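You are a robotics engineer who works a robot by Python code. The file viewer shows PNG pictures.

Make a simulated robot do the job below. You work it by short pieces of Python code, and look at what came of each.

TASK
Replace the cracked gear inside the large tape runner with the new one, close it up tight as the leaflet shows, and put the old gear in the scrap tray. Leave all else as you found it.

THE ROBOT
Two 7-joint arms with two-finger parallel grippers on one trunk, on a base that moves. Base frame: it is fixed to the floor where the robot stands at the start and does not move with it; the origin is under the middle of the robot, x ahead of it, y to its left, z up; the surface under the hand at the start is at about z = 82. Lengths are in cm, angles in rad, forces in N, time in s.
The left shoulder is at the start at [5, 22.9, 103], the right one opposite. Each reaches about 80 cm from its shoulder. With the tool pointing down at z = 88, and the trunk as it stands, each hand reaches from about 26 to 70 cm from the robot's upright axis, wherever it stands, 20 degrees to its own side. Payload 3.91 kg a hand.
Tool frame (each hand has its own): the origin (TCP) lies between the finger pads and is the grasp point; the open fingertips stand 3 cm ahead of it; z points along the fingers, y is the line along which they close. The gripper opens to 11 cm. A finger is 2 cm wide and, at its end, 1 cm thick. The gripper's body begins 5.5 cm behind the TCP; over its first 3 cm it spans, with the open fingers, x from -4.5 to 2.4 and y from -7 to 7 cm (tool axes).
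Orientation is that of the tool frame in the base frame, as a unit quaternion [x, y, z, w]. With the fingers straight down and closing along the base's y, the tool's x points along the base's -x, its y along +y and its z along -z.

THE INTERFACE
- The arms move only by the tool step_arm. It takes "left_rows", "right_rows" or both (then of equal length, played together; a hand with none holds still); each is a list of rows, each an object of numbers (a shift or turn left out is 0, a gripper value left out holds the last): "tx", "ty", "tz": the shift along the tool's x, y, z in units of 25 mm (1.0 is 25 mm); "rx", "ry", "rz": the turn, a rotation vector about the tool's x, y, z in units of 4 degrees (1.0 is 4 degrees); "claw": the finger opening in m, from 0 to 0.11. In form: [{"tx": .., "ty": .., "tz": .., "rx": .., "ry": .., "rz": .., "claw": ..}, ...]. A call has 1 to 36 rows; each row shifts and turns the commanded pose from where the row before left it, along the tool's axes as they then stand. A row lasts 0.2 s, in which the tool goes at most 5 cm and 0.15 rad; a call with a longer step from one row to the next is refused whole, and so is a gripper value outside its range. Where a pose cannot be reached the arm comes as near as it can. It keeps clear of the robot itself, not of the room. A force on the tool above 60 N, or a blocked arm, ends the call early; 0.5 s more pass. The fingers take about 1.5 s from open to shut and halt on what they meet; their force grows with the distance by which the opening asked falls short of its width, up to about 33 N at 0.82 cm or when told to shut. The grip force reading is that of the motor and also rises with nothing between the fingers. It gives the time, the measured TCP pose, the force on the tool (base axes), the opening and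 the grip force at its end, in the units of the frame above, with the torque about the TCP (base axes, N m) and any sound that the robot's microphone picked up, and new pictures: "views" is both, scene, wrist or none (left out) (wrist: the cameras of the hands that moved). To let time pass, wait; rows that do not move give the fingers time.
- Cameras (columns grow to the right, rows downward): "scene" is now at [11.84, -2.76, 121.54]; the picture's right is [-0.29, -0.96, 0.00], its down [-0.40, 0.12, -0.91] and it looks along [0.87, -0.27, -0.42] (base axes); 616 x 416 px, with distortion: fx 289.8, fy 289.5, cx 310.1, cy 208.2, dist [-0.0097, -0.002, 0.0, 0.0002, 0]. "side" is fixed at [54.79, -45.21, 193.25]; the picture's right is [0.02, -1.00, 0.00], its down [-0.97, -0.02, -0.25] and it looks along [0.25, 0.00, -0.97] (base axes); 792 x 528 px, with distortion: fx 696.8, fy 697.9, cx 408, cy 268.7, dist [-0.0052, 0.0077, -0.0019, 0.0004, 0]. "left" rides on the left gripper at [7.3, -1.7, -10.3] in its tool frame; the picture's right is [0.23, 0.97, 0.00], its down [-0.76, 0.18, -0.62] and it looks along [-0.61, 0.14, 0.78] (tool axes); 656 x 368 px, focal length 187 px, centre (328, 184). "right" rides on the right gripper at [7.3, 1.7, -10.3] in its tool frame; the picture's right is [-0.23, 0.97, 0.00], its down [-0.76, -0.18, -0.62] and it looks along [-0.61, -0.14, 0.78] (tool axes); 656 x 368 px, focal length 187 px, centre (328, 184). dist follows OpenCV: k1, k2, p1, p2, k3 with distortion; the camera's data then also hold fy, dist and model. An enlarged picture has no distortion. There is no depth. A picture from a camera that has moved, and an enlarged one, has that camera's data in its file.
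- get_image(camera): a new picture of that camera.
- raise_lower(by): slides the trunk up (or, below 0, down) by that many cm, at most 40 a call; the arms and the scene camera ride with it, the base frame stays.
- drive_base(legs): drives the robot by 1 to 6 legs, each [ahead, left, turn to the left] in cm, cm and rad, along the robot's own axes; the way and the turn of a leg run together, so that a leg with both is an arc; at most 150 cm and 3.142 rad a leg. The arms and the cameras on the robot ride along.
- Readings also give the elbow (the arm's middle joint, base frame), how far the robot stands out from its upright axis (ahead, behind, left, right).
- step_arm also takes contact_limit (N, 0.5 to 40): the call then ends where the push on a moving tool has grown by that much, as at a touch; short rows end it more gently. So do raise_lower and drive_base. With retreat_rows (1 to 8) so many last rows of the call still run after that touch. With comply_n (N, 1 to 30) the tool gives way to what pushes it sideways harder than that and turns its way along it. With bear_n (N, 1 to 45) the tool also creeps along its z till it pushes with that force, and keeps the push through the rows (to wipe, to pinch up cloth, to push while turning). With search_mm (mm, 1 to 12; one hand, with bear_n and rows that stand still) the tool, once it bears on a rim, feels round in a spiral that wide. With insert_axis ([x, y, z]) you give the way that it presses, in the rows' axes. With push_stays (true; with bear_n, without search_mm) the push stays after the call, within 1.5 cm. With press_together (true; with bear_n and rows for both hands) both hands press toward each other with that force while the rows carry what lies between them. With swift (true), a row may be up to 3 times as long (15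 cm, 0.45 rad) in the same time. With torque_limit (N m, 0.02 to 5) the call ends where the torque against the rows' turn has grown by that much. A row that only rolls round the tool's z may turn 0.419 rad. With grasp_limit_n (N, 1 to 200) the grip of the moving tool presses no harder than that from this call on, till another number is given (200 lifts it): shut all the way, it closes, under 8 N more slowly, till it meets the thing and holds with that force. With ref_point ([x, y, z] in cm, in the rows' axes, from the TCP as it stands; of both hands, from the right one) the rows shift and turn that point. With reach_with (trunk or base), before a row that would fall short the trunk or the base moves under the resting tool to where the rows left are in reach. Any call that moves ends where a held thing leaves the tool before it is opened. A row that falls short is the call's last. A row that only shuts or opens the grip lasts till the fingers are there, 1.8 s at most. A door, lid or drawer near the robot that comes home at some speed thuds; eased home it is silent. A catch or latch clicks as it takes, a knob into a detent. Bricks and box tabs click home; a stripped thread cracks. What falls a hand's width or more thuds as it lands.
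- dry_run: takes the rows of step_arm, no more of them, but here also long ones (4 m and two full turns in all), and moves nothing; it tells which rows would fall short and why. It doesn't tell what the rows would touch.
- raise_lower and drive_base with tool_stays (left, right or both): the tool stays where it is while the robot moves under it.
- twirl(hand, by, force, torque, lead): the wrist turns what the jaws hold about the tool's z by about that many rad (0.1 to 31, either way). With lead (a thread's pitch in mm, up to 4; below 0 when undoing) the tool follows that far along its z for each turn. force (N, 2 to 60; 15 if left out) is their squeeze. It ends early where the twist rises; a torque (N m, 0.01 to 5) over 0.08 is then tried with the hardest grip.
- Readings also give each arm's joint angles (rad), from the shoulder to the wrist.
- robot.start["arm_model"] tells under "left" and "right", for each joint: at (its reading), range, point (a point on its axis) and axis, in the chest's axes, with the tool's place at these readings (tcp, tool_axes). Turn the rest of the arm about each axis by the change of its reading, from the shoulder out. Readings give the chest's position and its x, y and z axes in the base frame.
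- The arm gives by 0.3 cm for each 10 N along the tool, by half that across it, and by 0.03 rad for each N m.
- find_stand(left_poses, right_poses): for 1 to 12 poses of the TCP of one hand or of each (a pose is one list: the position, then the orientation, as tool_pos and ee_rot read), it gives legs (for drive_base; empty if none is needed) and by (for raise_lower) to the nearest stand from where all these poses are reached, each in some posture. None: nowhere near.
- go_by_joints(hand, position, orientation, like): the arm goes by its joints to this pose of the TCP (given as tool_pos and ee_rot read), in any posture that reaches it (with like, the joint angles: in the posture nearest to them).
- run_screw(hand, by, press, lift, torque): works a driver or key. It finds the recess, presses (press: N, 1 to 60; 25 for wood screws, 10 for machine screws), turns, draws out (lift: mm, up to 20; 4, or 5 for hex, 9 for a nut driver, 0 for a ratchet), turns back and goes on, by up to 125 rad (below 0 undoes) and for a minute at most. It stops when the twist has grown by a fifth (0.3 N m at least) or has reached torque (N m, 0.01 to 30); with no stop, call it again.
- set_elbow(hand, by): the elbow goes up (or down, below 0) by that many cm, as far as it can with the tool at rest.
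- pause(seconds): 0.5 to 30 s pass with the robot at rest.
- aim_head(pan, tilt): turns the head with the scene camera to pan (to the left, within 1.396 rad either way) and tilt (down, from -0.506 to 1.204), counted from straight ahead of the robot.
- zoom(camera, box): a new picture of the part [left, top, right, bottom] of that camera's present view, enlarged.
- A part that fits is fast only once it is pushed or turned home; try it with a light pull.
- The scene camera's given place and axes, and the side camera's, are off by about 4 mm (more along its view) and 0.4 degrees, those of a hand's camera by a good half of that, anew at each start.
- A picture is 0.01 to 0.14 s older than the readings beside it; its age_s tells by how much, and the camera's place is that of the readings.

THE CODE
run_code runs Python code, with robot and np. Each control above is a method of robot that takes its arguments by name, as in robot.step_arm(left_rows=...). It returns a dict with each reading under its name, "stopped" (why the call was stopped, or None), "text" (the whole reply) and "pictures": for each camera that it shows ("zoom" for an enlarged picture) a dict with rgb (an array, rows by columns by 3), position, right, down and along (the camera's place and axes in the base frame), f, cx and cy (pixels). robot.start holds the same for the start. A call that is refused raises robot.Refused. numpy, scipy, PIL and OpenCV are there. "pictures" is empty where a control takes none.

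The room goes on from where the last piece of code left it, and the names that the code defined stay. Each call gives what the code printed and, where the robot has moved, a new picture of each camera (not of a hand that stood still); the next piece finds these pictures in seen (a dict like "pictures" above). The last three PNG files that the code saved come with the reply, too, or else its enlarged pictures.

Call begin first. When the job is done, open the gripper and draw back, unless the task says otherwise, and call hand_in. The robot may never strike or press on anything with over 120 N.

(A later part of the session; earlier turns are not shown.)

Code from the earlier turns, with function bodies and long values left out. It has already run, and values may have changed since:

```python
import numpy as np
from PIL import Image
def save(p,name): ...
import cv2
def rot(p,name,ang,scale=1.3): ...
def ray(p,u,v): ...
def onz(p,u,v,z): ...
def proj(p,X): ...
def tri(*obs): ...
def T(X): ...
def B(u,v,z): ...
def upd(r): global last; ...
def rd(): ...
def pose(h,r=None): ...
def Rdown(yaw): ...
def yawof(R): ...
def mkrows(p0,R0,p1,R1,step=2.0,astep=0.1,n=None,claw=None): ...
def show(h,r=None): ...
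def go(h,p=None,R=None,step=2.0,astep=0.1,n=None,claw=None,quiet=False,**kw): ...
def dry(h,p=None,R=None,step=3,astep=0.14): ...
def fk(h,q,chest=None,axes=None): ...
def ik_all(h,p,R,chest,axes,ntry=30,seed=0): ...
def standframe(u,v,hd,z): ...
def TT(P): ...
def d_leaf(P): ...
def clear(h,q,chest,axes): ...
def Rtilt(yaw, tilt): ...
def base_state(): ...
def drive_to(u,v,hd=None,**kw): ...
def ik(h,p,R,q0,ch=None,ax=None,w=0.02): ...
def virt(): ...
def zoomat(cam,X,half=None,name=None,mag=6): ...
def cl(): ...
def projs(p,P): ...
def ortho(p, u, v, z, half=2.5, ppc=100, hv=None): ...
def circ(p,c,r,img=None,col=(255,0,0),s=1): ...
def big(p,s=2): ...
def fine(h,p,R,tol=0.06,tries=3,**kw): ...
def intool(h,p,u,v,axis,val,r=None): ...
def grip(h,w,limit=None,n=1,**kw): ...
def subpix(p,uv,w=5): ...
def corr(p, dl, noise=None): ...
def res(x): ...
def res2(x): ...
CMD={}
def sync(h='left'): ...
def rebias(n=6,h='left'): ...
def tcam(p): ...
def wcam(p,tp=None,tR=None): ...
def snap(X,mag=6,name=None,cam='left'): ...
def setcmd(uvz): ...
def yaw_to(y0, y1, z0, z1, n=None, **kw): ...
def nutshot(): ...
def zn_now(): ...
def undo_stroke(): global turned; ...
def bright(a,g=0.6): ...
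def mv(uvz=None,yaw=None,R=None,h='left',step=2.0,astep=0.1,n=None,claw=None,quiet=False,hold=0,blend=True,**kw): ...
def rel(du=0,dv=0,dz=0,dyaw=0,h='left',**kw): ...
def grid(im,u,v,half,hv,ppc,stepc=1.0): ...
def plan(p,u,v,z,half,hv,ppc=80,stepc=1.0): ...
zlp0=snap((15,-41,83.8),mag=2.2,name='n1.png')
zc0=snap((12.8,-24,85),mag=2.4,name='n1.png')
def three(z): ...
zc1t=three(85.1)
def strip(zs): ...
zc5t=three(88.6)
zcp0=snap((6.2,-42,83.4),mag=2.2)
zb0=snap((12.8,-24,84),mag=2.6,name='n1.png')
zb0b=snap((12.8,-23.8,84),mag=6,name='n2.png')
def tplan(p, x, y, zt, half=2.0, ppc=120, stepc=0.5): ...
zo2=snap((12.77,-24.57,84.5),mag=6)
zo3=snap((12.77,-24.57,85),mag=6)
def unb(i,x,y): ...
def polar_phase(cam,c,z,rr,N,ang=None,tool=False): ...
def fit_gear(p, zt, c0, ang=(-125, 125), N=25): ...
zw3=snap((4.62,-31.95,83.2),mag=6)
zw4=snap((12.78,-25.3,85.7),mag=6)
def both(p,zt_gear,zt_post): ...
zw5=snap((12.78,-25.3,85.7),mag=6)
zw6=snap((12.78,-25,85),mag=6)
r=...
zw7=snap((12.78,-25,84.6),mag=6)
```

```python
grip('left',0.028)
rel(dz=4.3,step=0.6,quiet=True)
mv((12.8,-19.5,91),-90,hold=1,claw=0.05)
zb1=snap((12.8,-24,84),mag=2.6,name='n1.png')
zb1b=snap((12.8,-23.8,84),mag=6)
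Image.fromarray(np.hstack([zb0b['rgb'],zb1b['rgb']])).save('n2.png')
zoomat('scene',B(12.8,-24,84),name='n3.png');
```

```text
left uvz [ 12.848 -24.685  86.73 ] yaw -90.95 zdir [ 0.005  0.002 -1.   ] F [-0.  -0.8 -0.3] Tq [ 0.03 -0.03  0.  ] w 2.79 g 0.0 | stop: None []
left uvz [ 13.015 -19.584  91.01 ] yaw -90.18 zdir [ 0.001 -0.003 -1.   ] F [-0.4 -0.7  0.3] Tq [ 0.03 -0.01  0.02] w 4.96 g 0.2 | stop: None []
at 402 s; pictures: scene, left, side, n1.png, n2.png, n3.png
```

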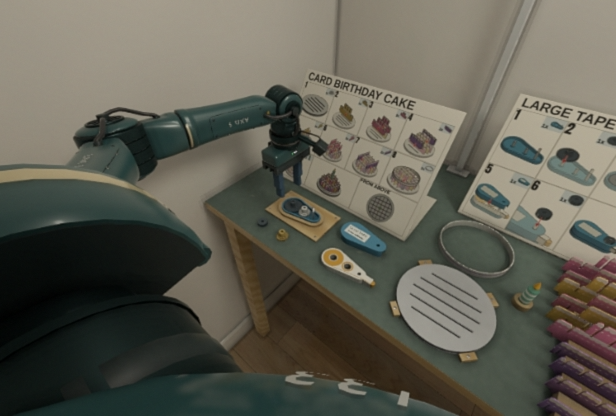

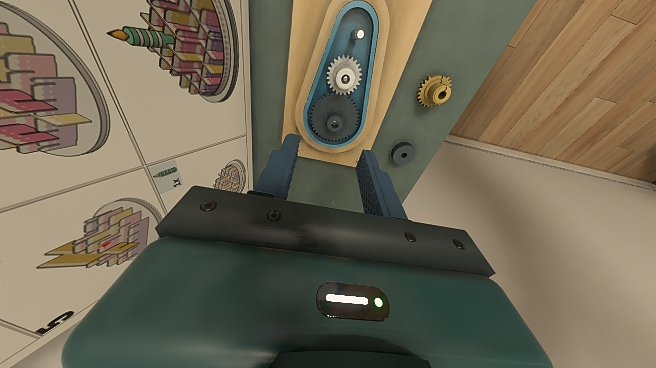

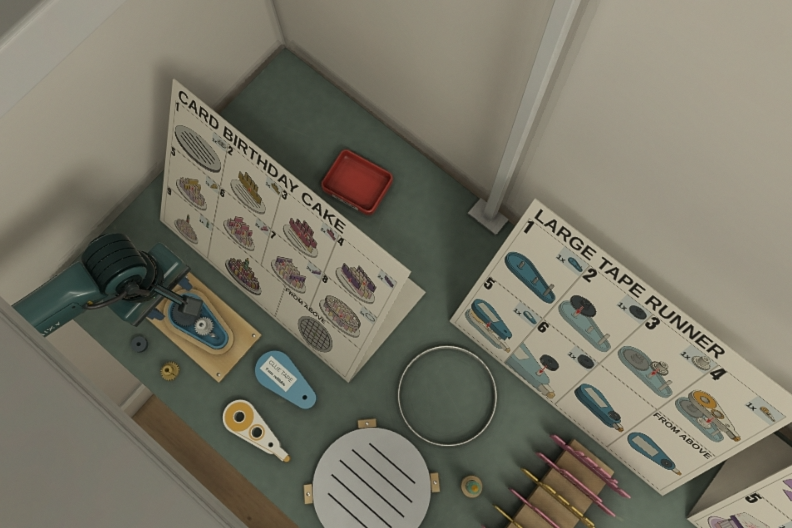

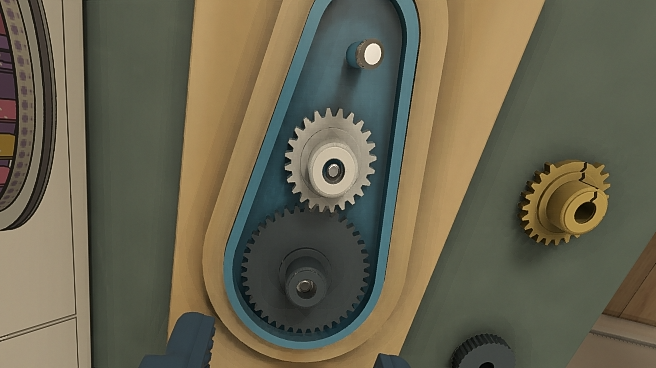

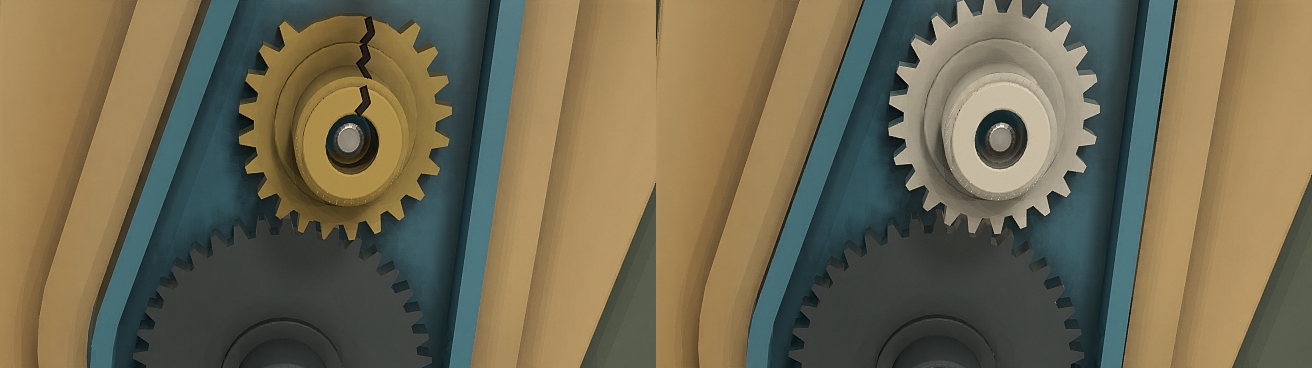

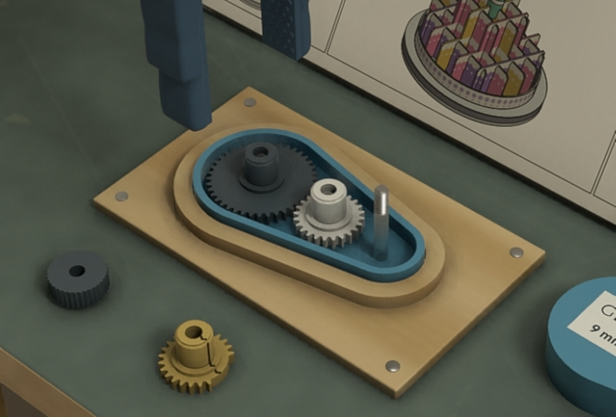

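```python
for z,pts in [(zb0,dict(post=(375.5,50.5),pin=(335.5,171.5),big=(306,291),e1=(190,0),e2=(169,310))),(zb1,dict(post=(372.5,53),pin=(333,170.5),big=(305,289),e1=(188,0),e2=(168,310)))]:
    c=wcam(z); P={k:T(onz(c,*uv,dict(post=86.72,pin=84.45,big=85.05,e1=82.5,e2=82.5)[k])) for k,uv in pts.items()}
    d=P['post']-P['big']; e=P['e1']-P['e2']; print(P,np.degrees(np.arctan2(d[1],d[0])),np.degrees(np.arctan2(e[1],e[0])))
Image.fromarray(np.vstack([plan(wcam(zb0),12.8,-24,83.6,3.8,6.5,ppc=100),plan(wcam(zb1),12.8,-24,83.6,3.8,6.5,ppc=100)])).save('n1.png')
mv((6.2,-38.83,92),-90,quiet=True,claw=0.062)
mv((6.2,-38.83,87.3),-90,step=1.2,contact_limit=3,hold=1)
zcp1=snap((6.2,-42,83.4),mag=2.2)
def tplan2(p,zt,x0=-3,x1=8,yh=3,ppc=110):
    # plan in tool axes: right = tool +x, down = tool +y
    xs=np.arange(x0,x1,1/ppc)+.5/ppc; ys=np.arange(-yh,yh,1/ppc)+.5/ppc
    xx,yy=np.meshgrid(xs,ys); P=np.c_[xx.ravel(),yy.ravel(),np.full(xx.size,zt)]
    m=projs(tcam(p),P).astype(np.float32).reshape(len(ys),len(xs),2)
    im=cv2.remap(p['rgb'],m[...,0],m[...,1],cv2.INTER_CUBIC)
    for xa in np.arange(x0,x1,1.):
        for ya in np.arange(np.ceil(-yh),yh,1.):
            cv2.drawMarker(im,(int(round((xa-x0)*ppc-.5)),int(round((ya+yh)*ppc-.5))),(255,0,0),0,13 if xa==0 and ya==0 else 6,1)
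    return im
Image.fromarray(np.vstack([tplan2(zcp0,85.35-83.48),tplan2(zcp1,87.3-83.48)])).save('n2.png')
```

```text
{'post': array([ 12.805, -27.485,  86.72 ]), 'pin': array([ 12.768, -24.539,  84.45 ]), 'big': array([ 12.796, -20.895,  85.05 ]), 'e1': array([ 17.889, -27.5  ,  82.5  ]), 'e2': array([ 17.773, -17.912,  82.5  ])} -89.92198019071326 -89.30838927390738
{'post': array([ 12.735, -27.391,  86.72 ]), 'pin': array([ 12.689, -24.475,  84.45 ]), 'big': array([ 12.668, -20.842,  85.05 ]), 'e1': array([ 17.828, -27.449,  82.5  ]), 'e2': array([ 17.643, -17.758,  82.5  ])} -89.41533880457466 -88.90322683888974
left uvz [  6.152 -38.678  87.36 ] yaw -90.33 zdir [ 0.002 -0.001 -1.   ] F [0.2 1.  0.5] Tq [-0.01  0.01 -0.01] w 6.18 g 0.1 | stop: None []
at 407 s; pictures: scene, left, side, n1.png, n2.png
```

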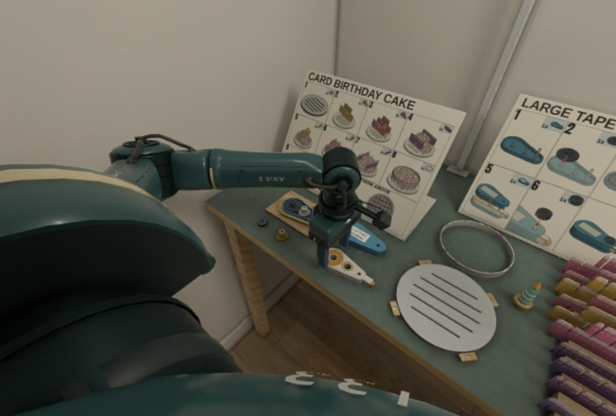

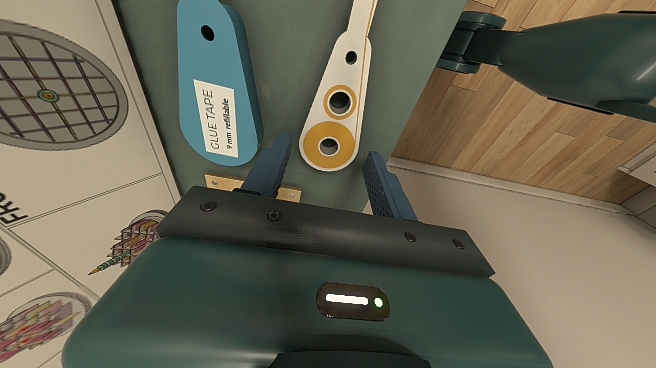

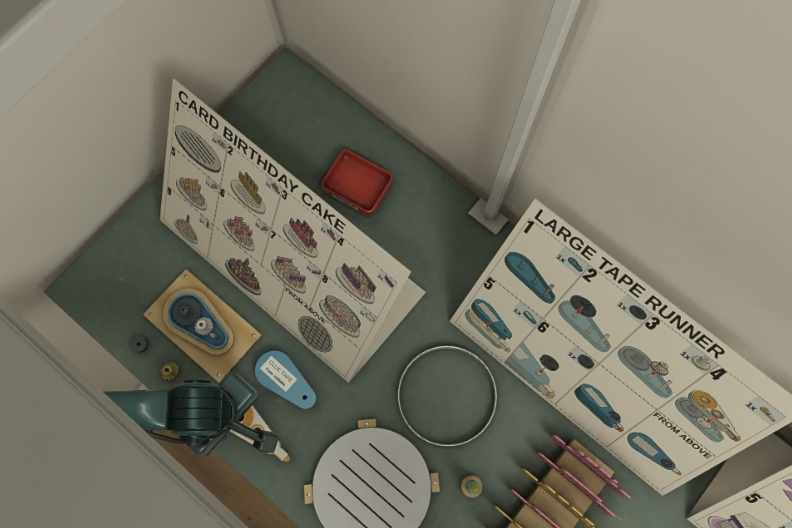

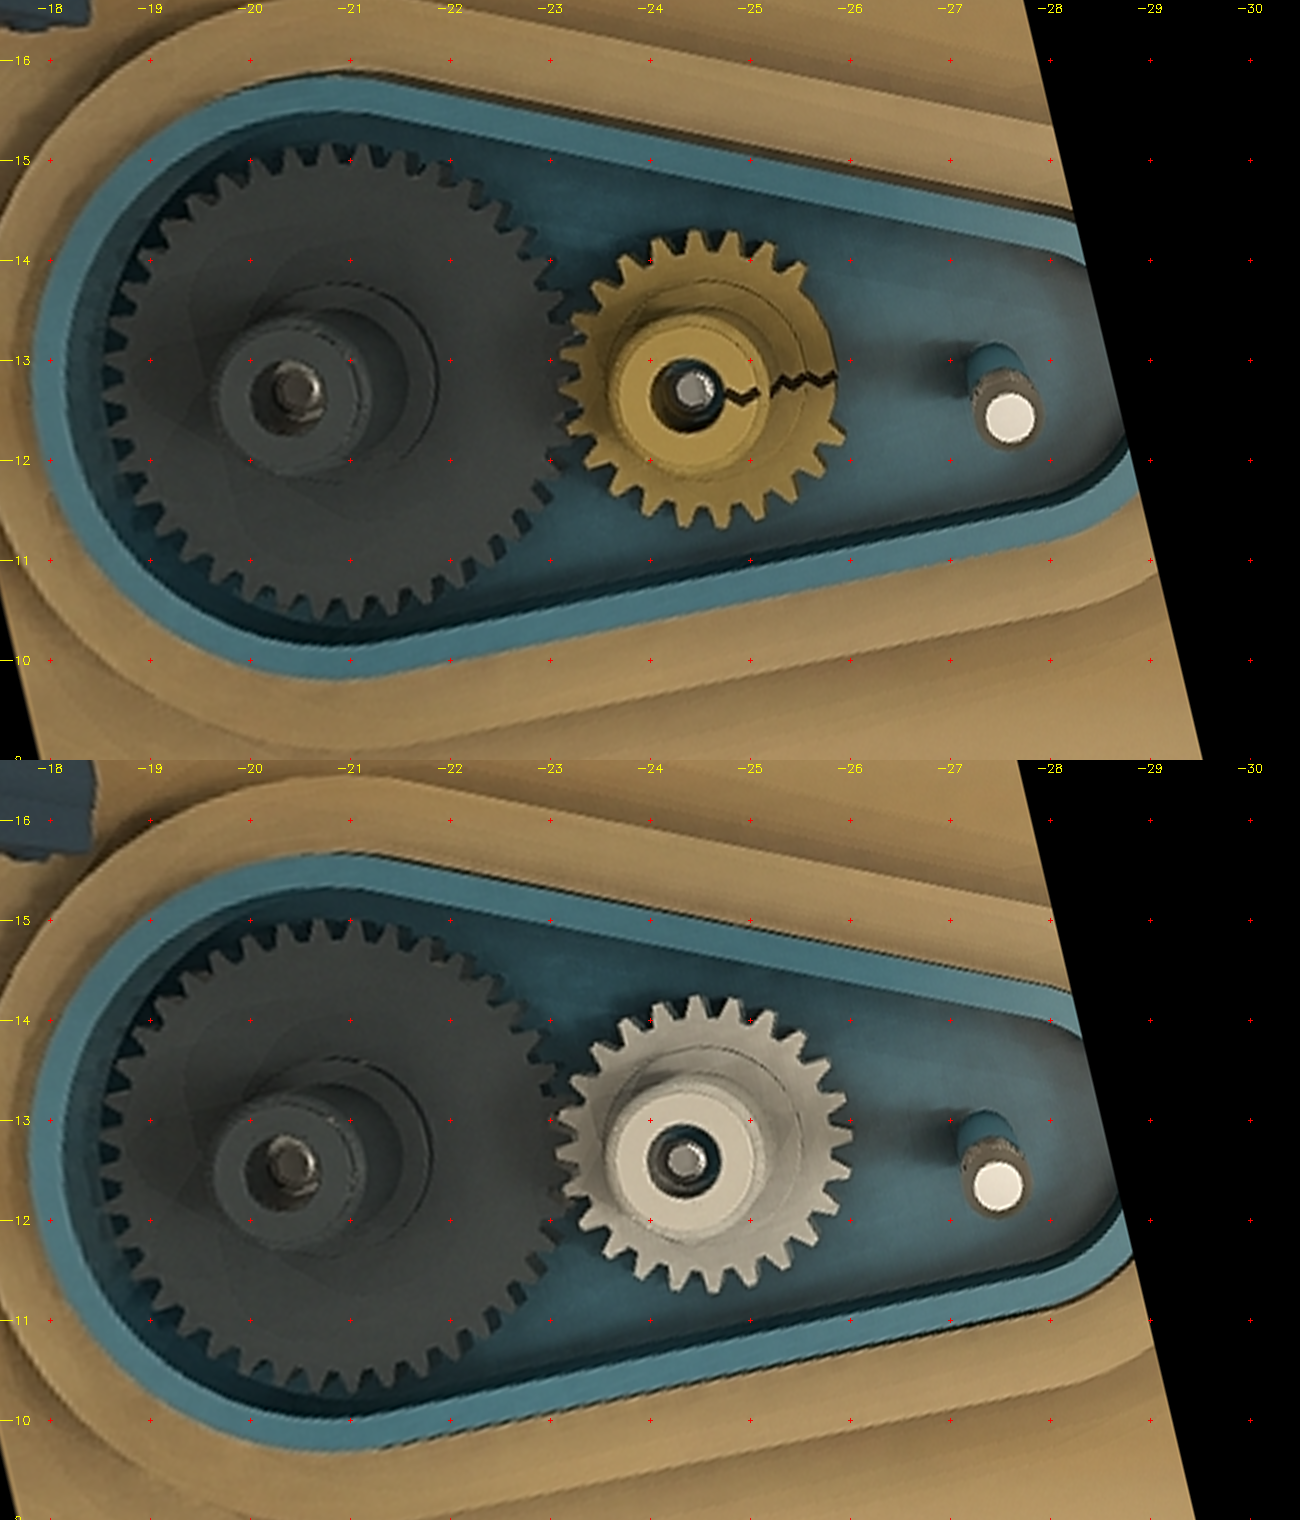

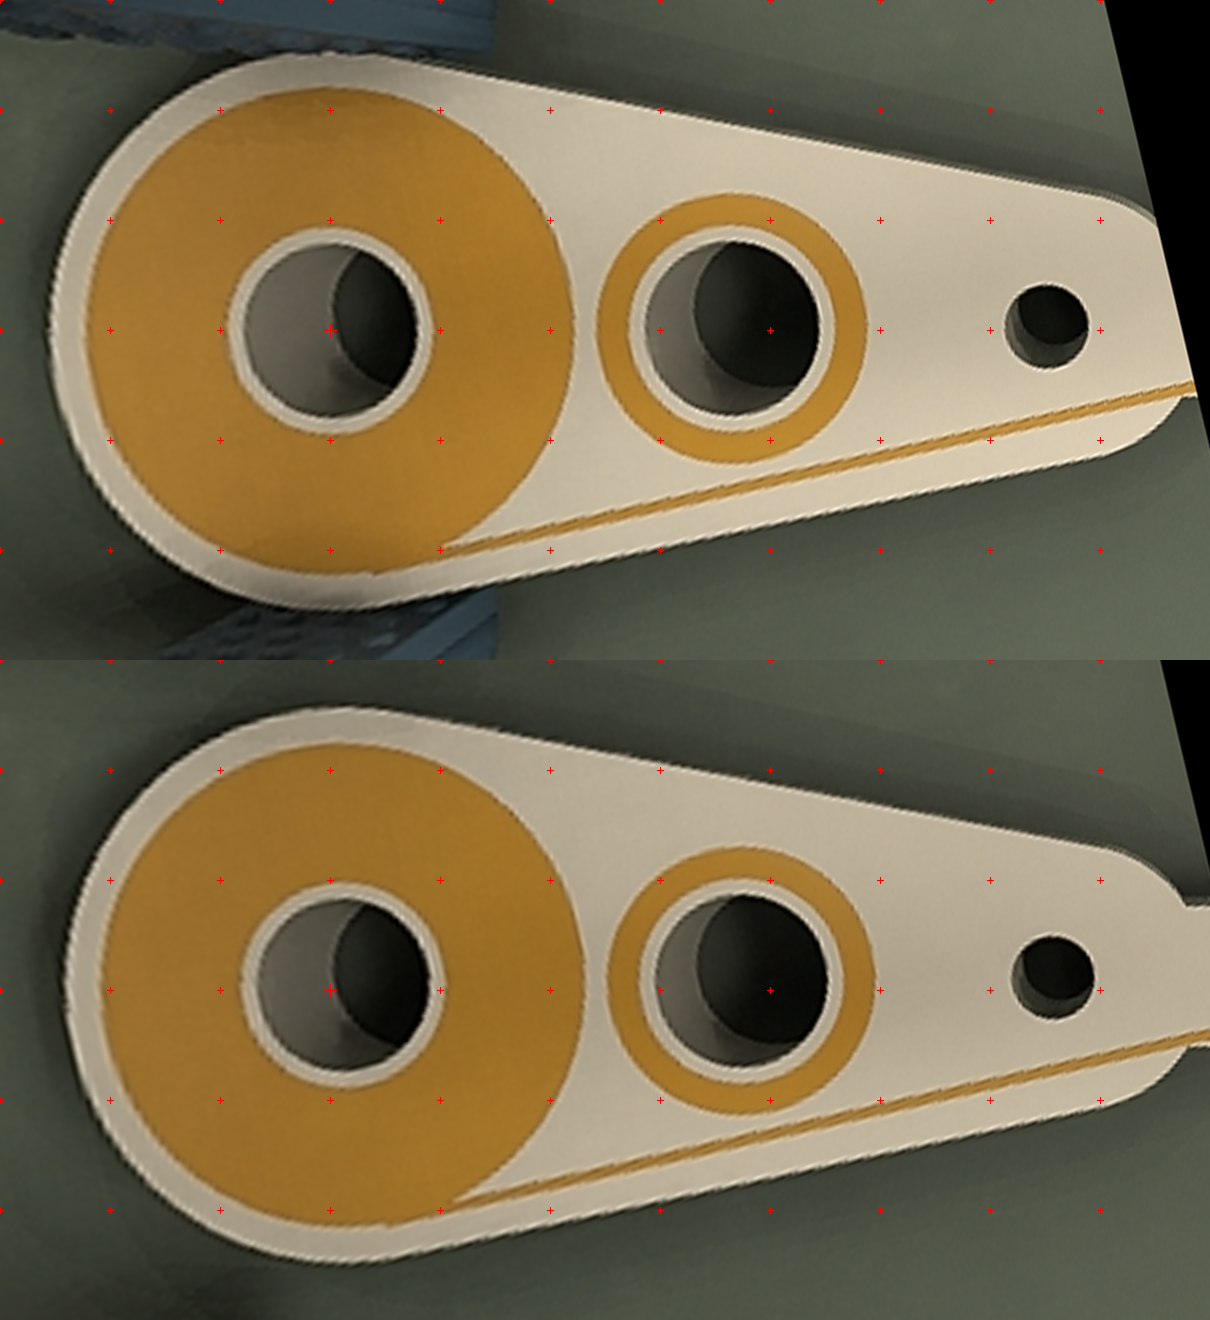

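```python
setcmd((6.15,-38.78,87.4))
mv((6.2,-38.83,85.38),-90,step=0.3,contact_limit=3,hold=1)
grip('left',0.0,14,n=4)
zcp2=snap((6.2,-42,83.4),mag=2.2)
rel(dz=1.0,step=0.25,quiet=True); rel(dz=5.8,step=1.5,quiet=True)
mv((12.8,-20.9,92.2),-89.8,quiet=True)
mv((12.8,-20.9,90.55),-89.8,step=0.3,contact_limit=3,hold=1)
zd1t=three(88.6); zd1=snap((12.8,-24,87),mag=2.2)
Image.fromarray(np.vstack([strip(zc5t),strip(zd1t)])).save('n1.png')
Image.fromarray(np.vstack([tplan2(zcp2,85.35-83.38),tplan2(zd1,85.35-83.38)])).save('n2.png')
zoomat('scene',B(12.8,-24,86),name='n3.png');
```

```text
left uvz [  6.226 -38.785  85.41 ] yaw -90.33 zdir [ 0.002 -0.001 -1.   ] F [ 0.6  0.4 -0.6] Tq [0.01 0.01 0.  ] w 6.18 g 0.1 | stop: None []
left uvz [  6.218 -38.792  85.4  ] yaw -90.33 zdir [ 0.002 -0.001 -1.   ] F [0.4 0.8 0.6] Tq [-0.01 -0.02  0.04] w 5.04 g 12.9 | stop: None []
left uvz [ 12.846 -21.059  90.48 ] yaw -89.71 zdir [-0.002  0.001 -1.   ] F [1.2 0.4 1.2] Tq [0.02 0.01 0.02] w 5.04 g 12.7 | stop: None []
at 417 s; pictures: scene, left, side, n1.png, n2.png, n3.png
```

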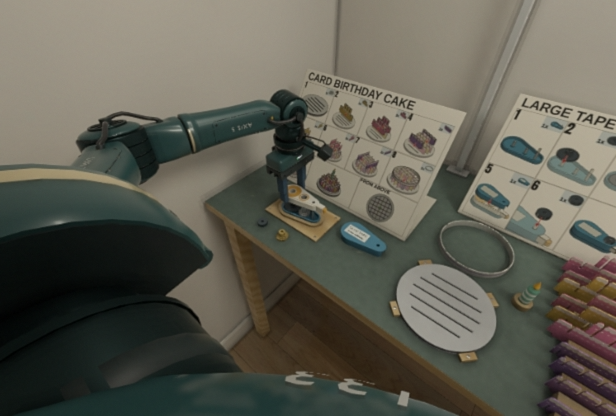

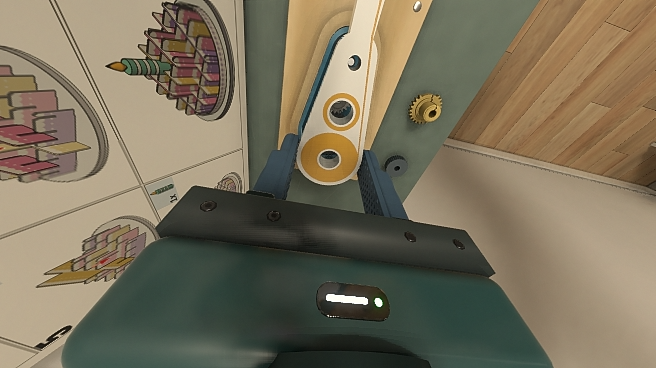

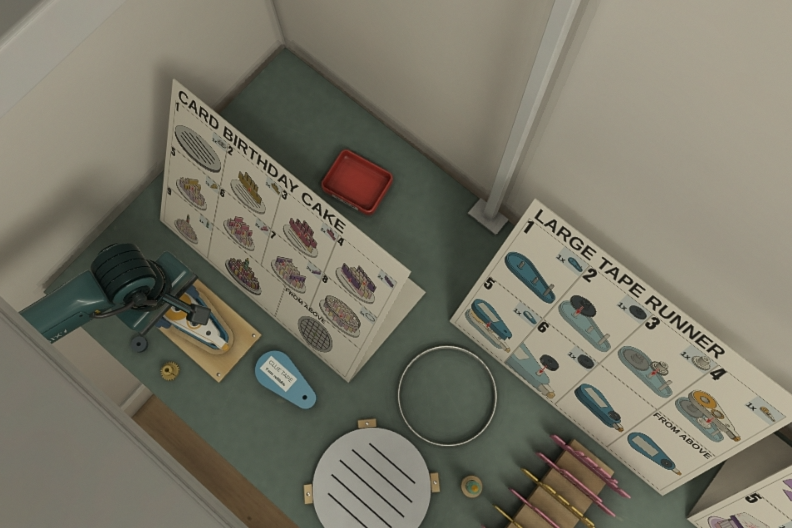

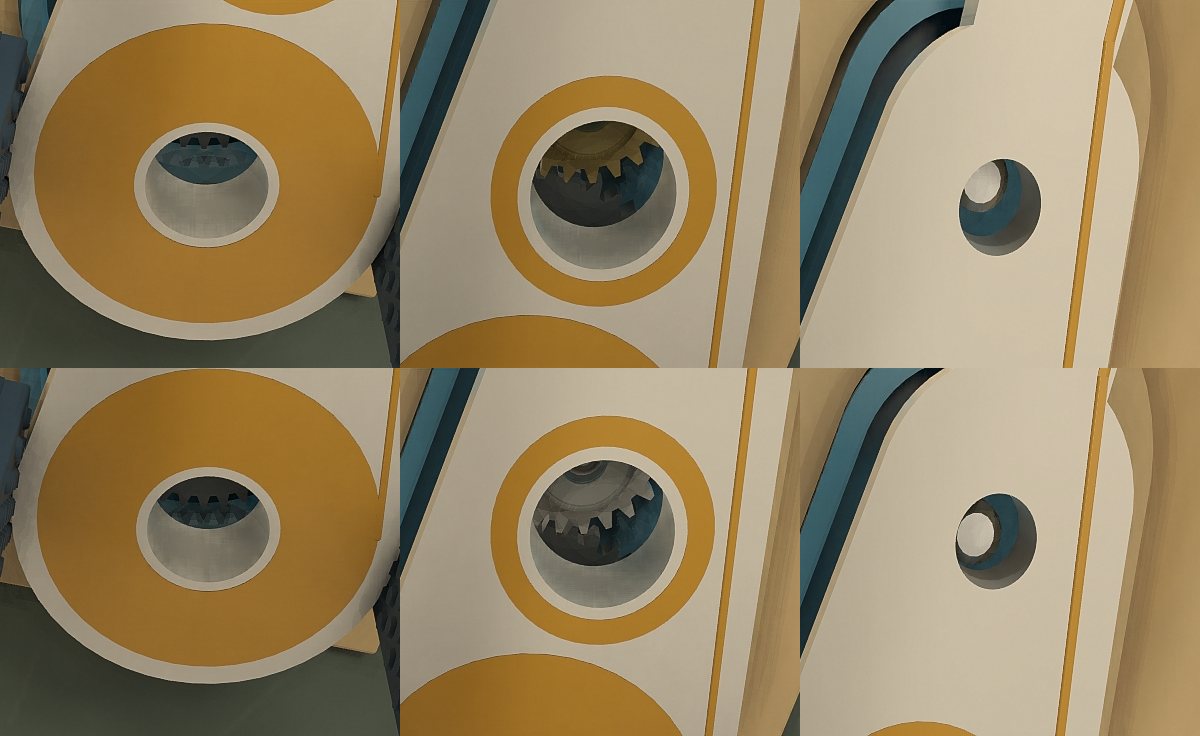

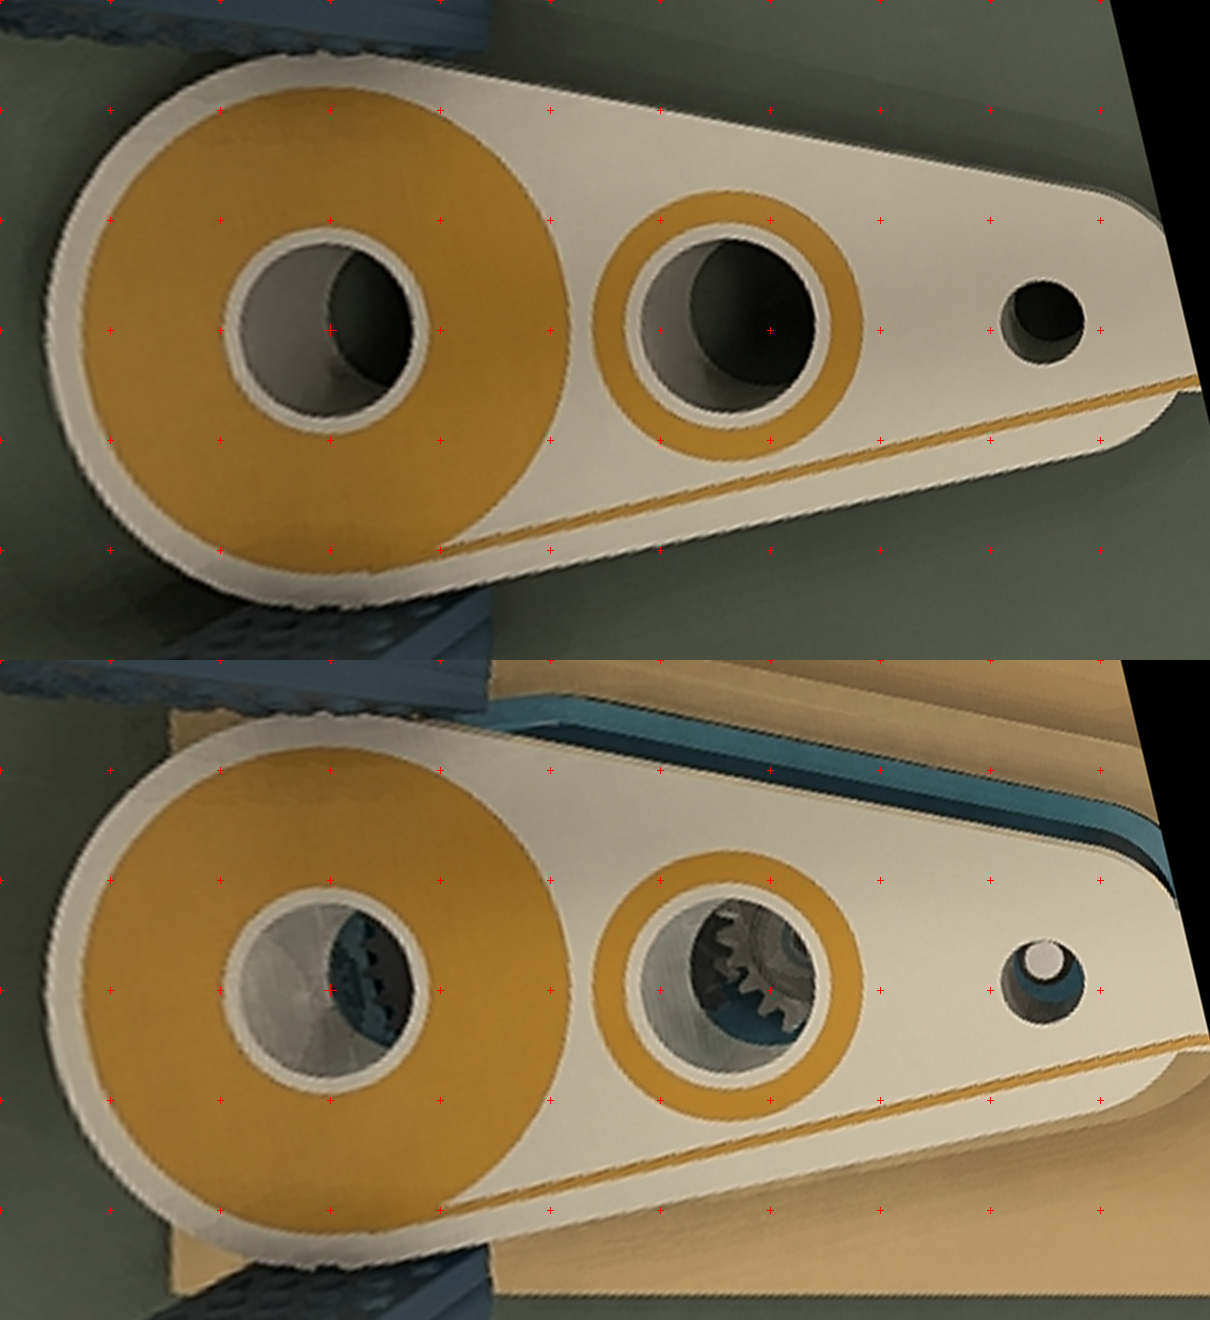

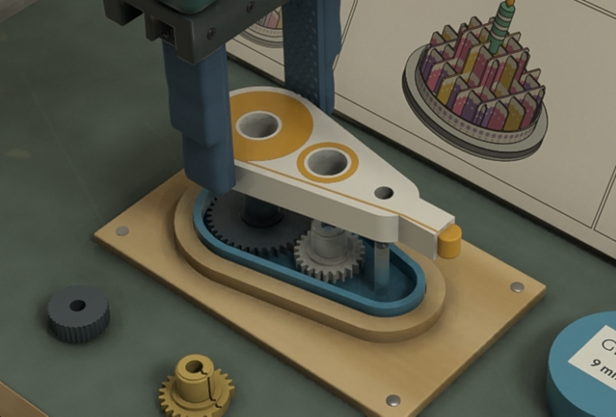

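```python
rel(du=0.055,dv=0.10,dyaw=-0.55,hold=2)
zd2t=three(88.6)
r=rel(dz=-0.95,step=0.07,contact_limit=2.5,hold=1)
zd3t=three(87.6)
if not r['stopped']:
    r=rel(dz=-0.95,step=0.08,contact_limit=2.5,hold=1)
zd4t=three(86.6)
Image.fromarray(np.vstack([strip(zd2t),strip(zd3t),strip(zd4t)])).save('n1.png')
zoomat('scene',B(12.8,-24,86),name='n3.png');
```

```text
left uvz [ 12.808 -21.012  90.74 ] yaw -90.33 zdir [ 0.002 -0.001 -1.   ] F [-0.  -0.4  0.1] Tq [ 0.03 -0.02  0.  ] w 5.04 g 12.6 | stop: None []
left uvz [ 12.965 -20.873  89.51 ] yaw -90.33 zdir [ 0.002 -0.001 -1.   ] F [-0.4  0.5 -0.2] Tq [ 0.01 -0.    0.01] w 5.04 g 12.5 | stop: None []
left uvz [ 12.634 -20.909  88.56 ] yaw -90.33 zdir [ 0.002 -0.001 -1.   ] F [ 0.2 -0.6 -1.3] Tq [0.   0.   0.01] w 5.04 g 13.1 | stop: None []
at 424 s; pictures: scene, left, side, n1.png, n3.png
```

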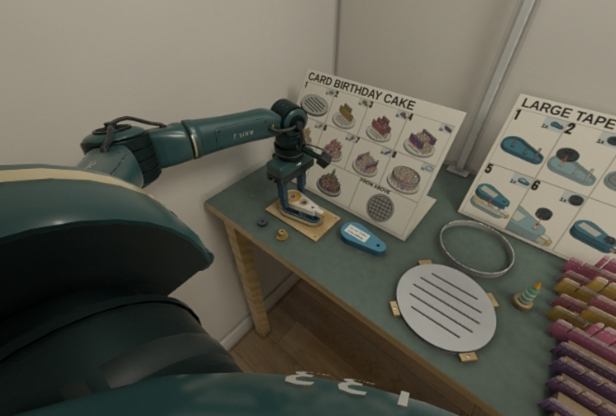

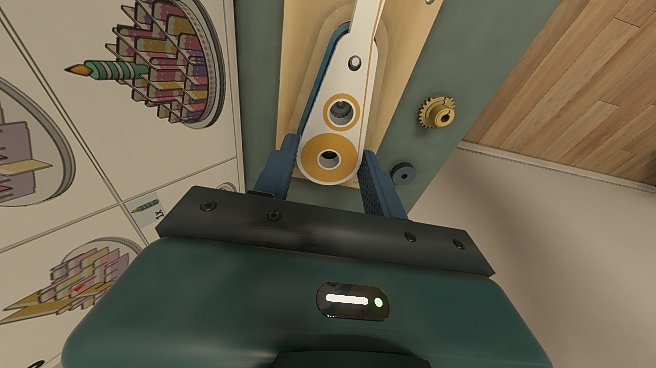

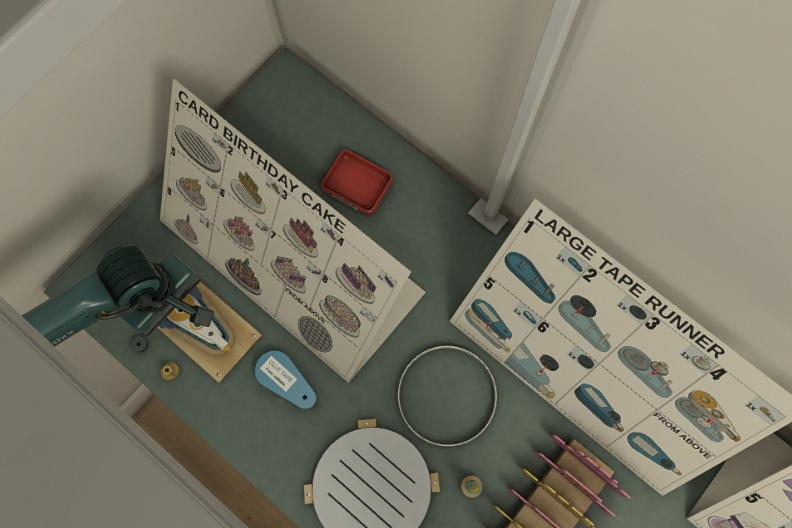

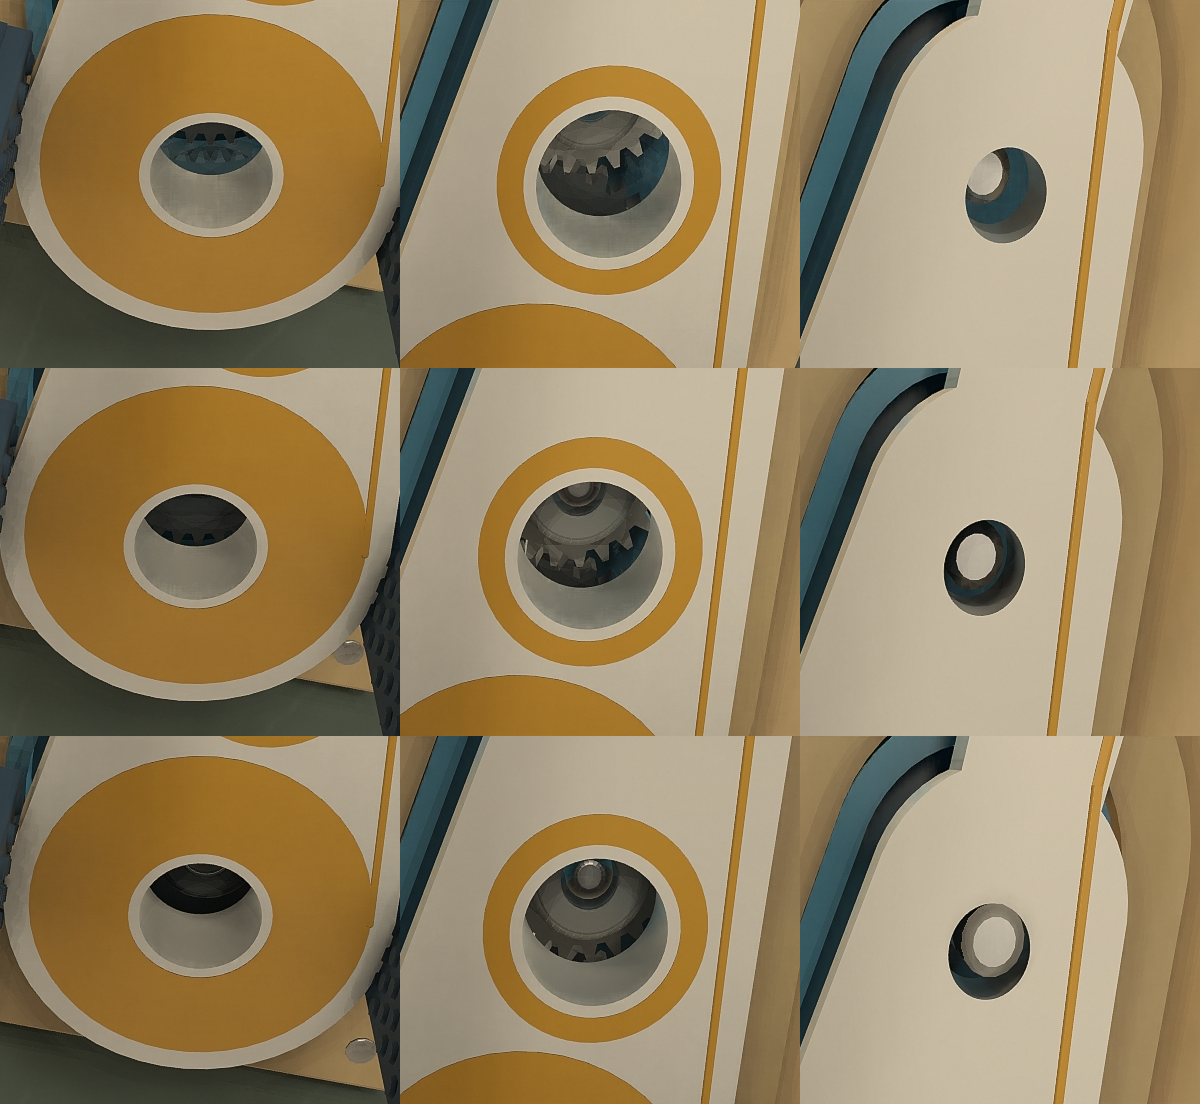

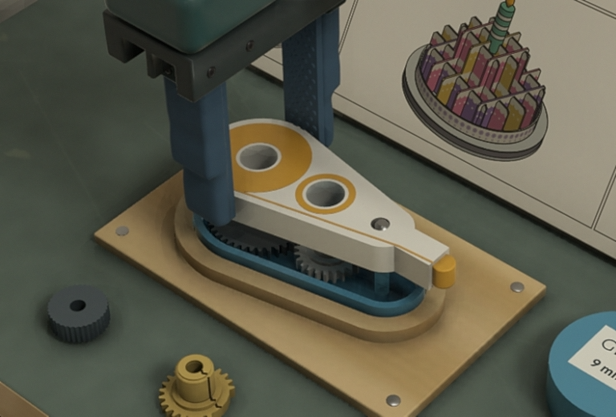

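```python
rel(du=-0.02,dv=-0.055,hold=1,quiet=True)
setcmd((12.8,-20.93,88.62))
r=rel(dz=-0.9,step=0.06,contact_limit=2.5,hold=1)
zd5t=three(85.7)
if not r['stopped']:
    r=rel(dz=-1.0,step=0.06,contact_limit=3,hold=1)
zd6t=three(85.1)
print(T(CMD['left'][0]))
Image.fromarray(np.vstack([strip(zd5t),strip(zd6t),strip(zc1t)])).save('n1.png')
zoomat('scene',B(12.8,-24,85),name='n3.png');
```

```text
left uvz [ 12.849 -20.889  87.69 ] yaw -90.33 zdir [ 0.002 -0.001 -1.   ] F [-0.   0.2  0. ] Tq [0.01 0.02 0.  ] w 5.04 g 12.3 | stop: None []
left uvz [ 12.95  -21.013  87.05 ] yaw -90.18 zdir [ 0.002 -0.001 -1.   ] F [-0.4  0.5  0.6] Tq [ 0.02  0.   -0.02] w 5.04 g 12.6 | stop: stopped in row 14 (left hand): the force on the tool changed by as much as was asked; the commanded pose now lies on the row's line, as far along as the tool got []
[ 12.8  -20.93  87.05]
at 431 s; pictures: scene, left, side, n1.png, n3.png
```

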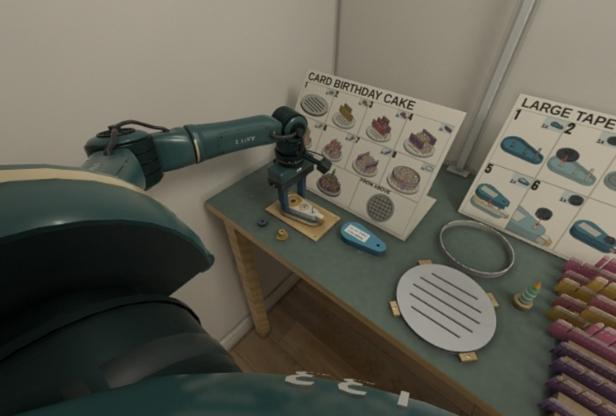

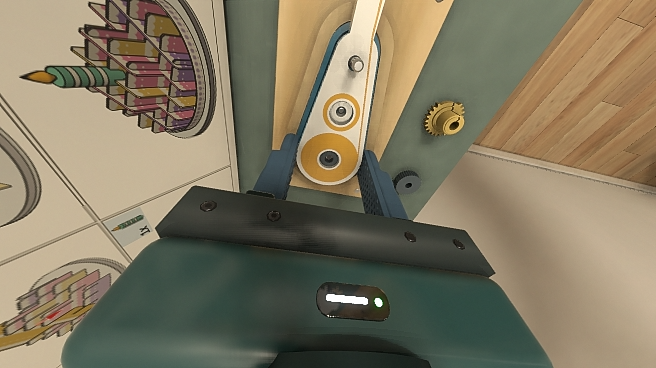

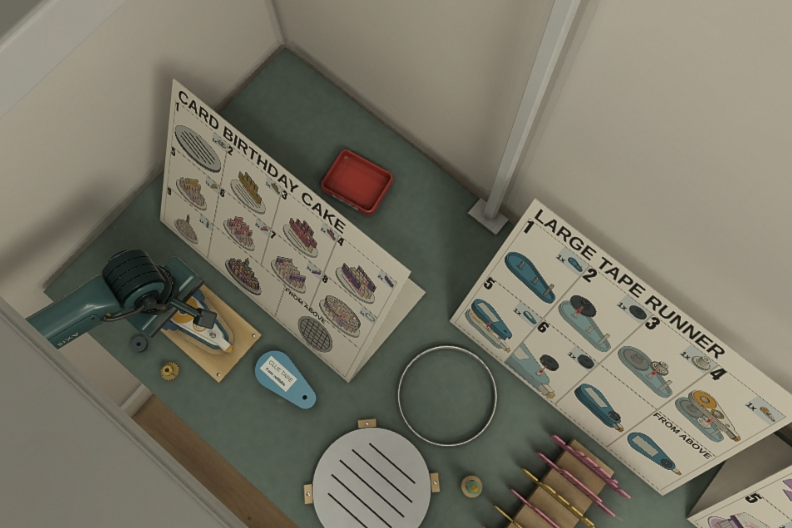

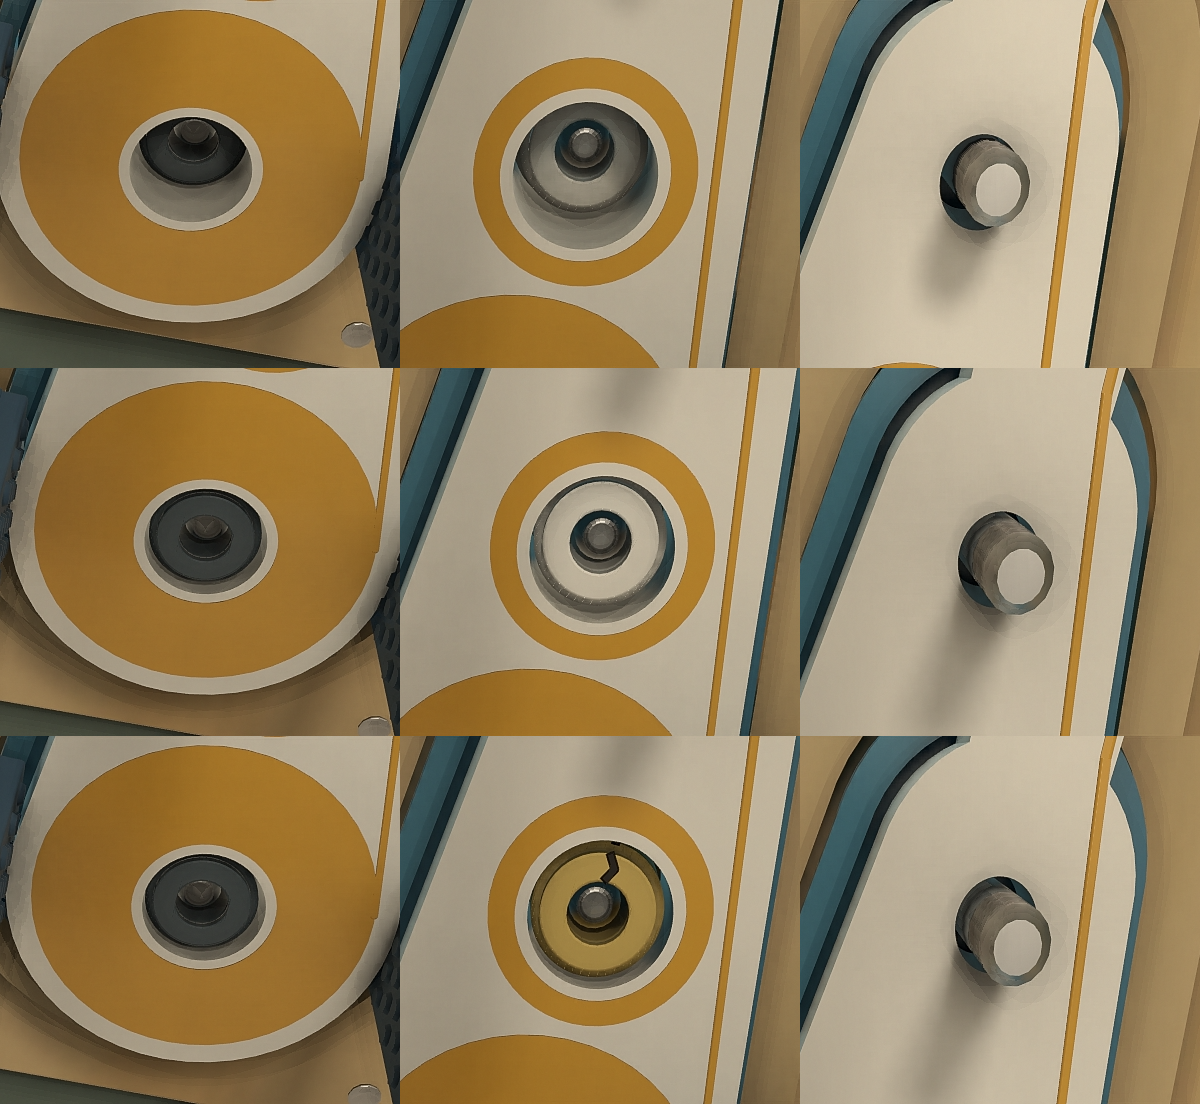

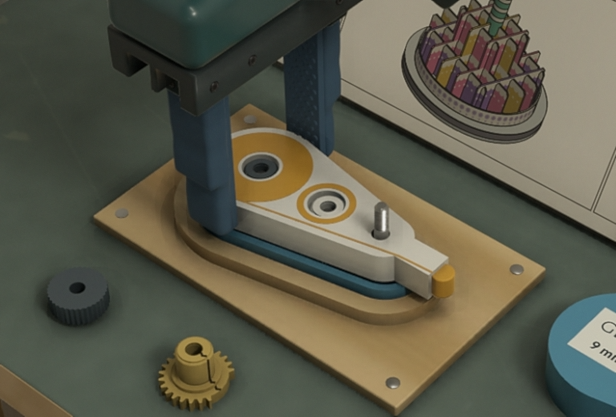

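```python
grip('left',0.062)
rel(dz=4,step=0.6,quiet=True)
zd7=snap((12.8,-24,85),mag=2.4)
Image.fromarray(np.vstack([tplan2(zc0,90.96-85.05,yh=3.3),tplan2(zd7,91.05-85.05,yh=3.3)])).save('n1.png')
mv((15.03,-38.0,92),-90.1,quiet=True,claw=0.069)
mv((15.03,-38.0,88),-90.1,step=1.2,contact_limit=3,hold=1,quiet=True)
mv((15.03,-38.0,85.82),-90.1,step=0.35,contact_limit=3,hold=1)
zlp1=snap((15,-41,84),mag=2.2)
Image.fromarray(np.vstack([tplan2(zlp0,85.79-84.03,yh=3.3),tplan2(zlp1,85.82-84.03,yh=3.3)])).save('n2.png')
```

```text
left uvz [ 12.917 -21.052  87.03 ] yaw -90.18 zdir [ 0.002 -0.001 -1.   ] F [-0.1  0.7  1.3] Tq [0.02 0.02 0.  ] w 6.22 g 0.1 | stop: None []
left uvz [ 15.148 -38.187  85.86 ] yaw -90.18 zdir [ 0.002 -0.001 -1.   ] F [-0.2 -1.5  0.1] Tq [0.01 0.01 0.03] w 6.86 g 0.0 | stop: None []
at 439 s; pictures: scene, left, side, n1.png, n2.png
```

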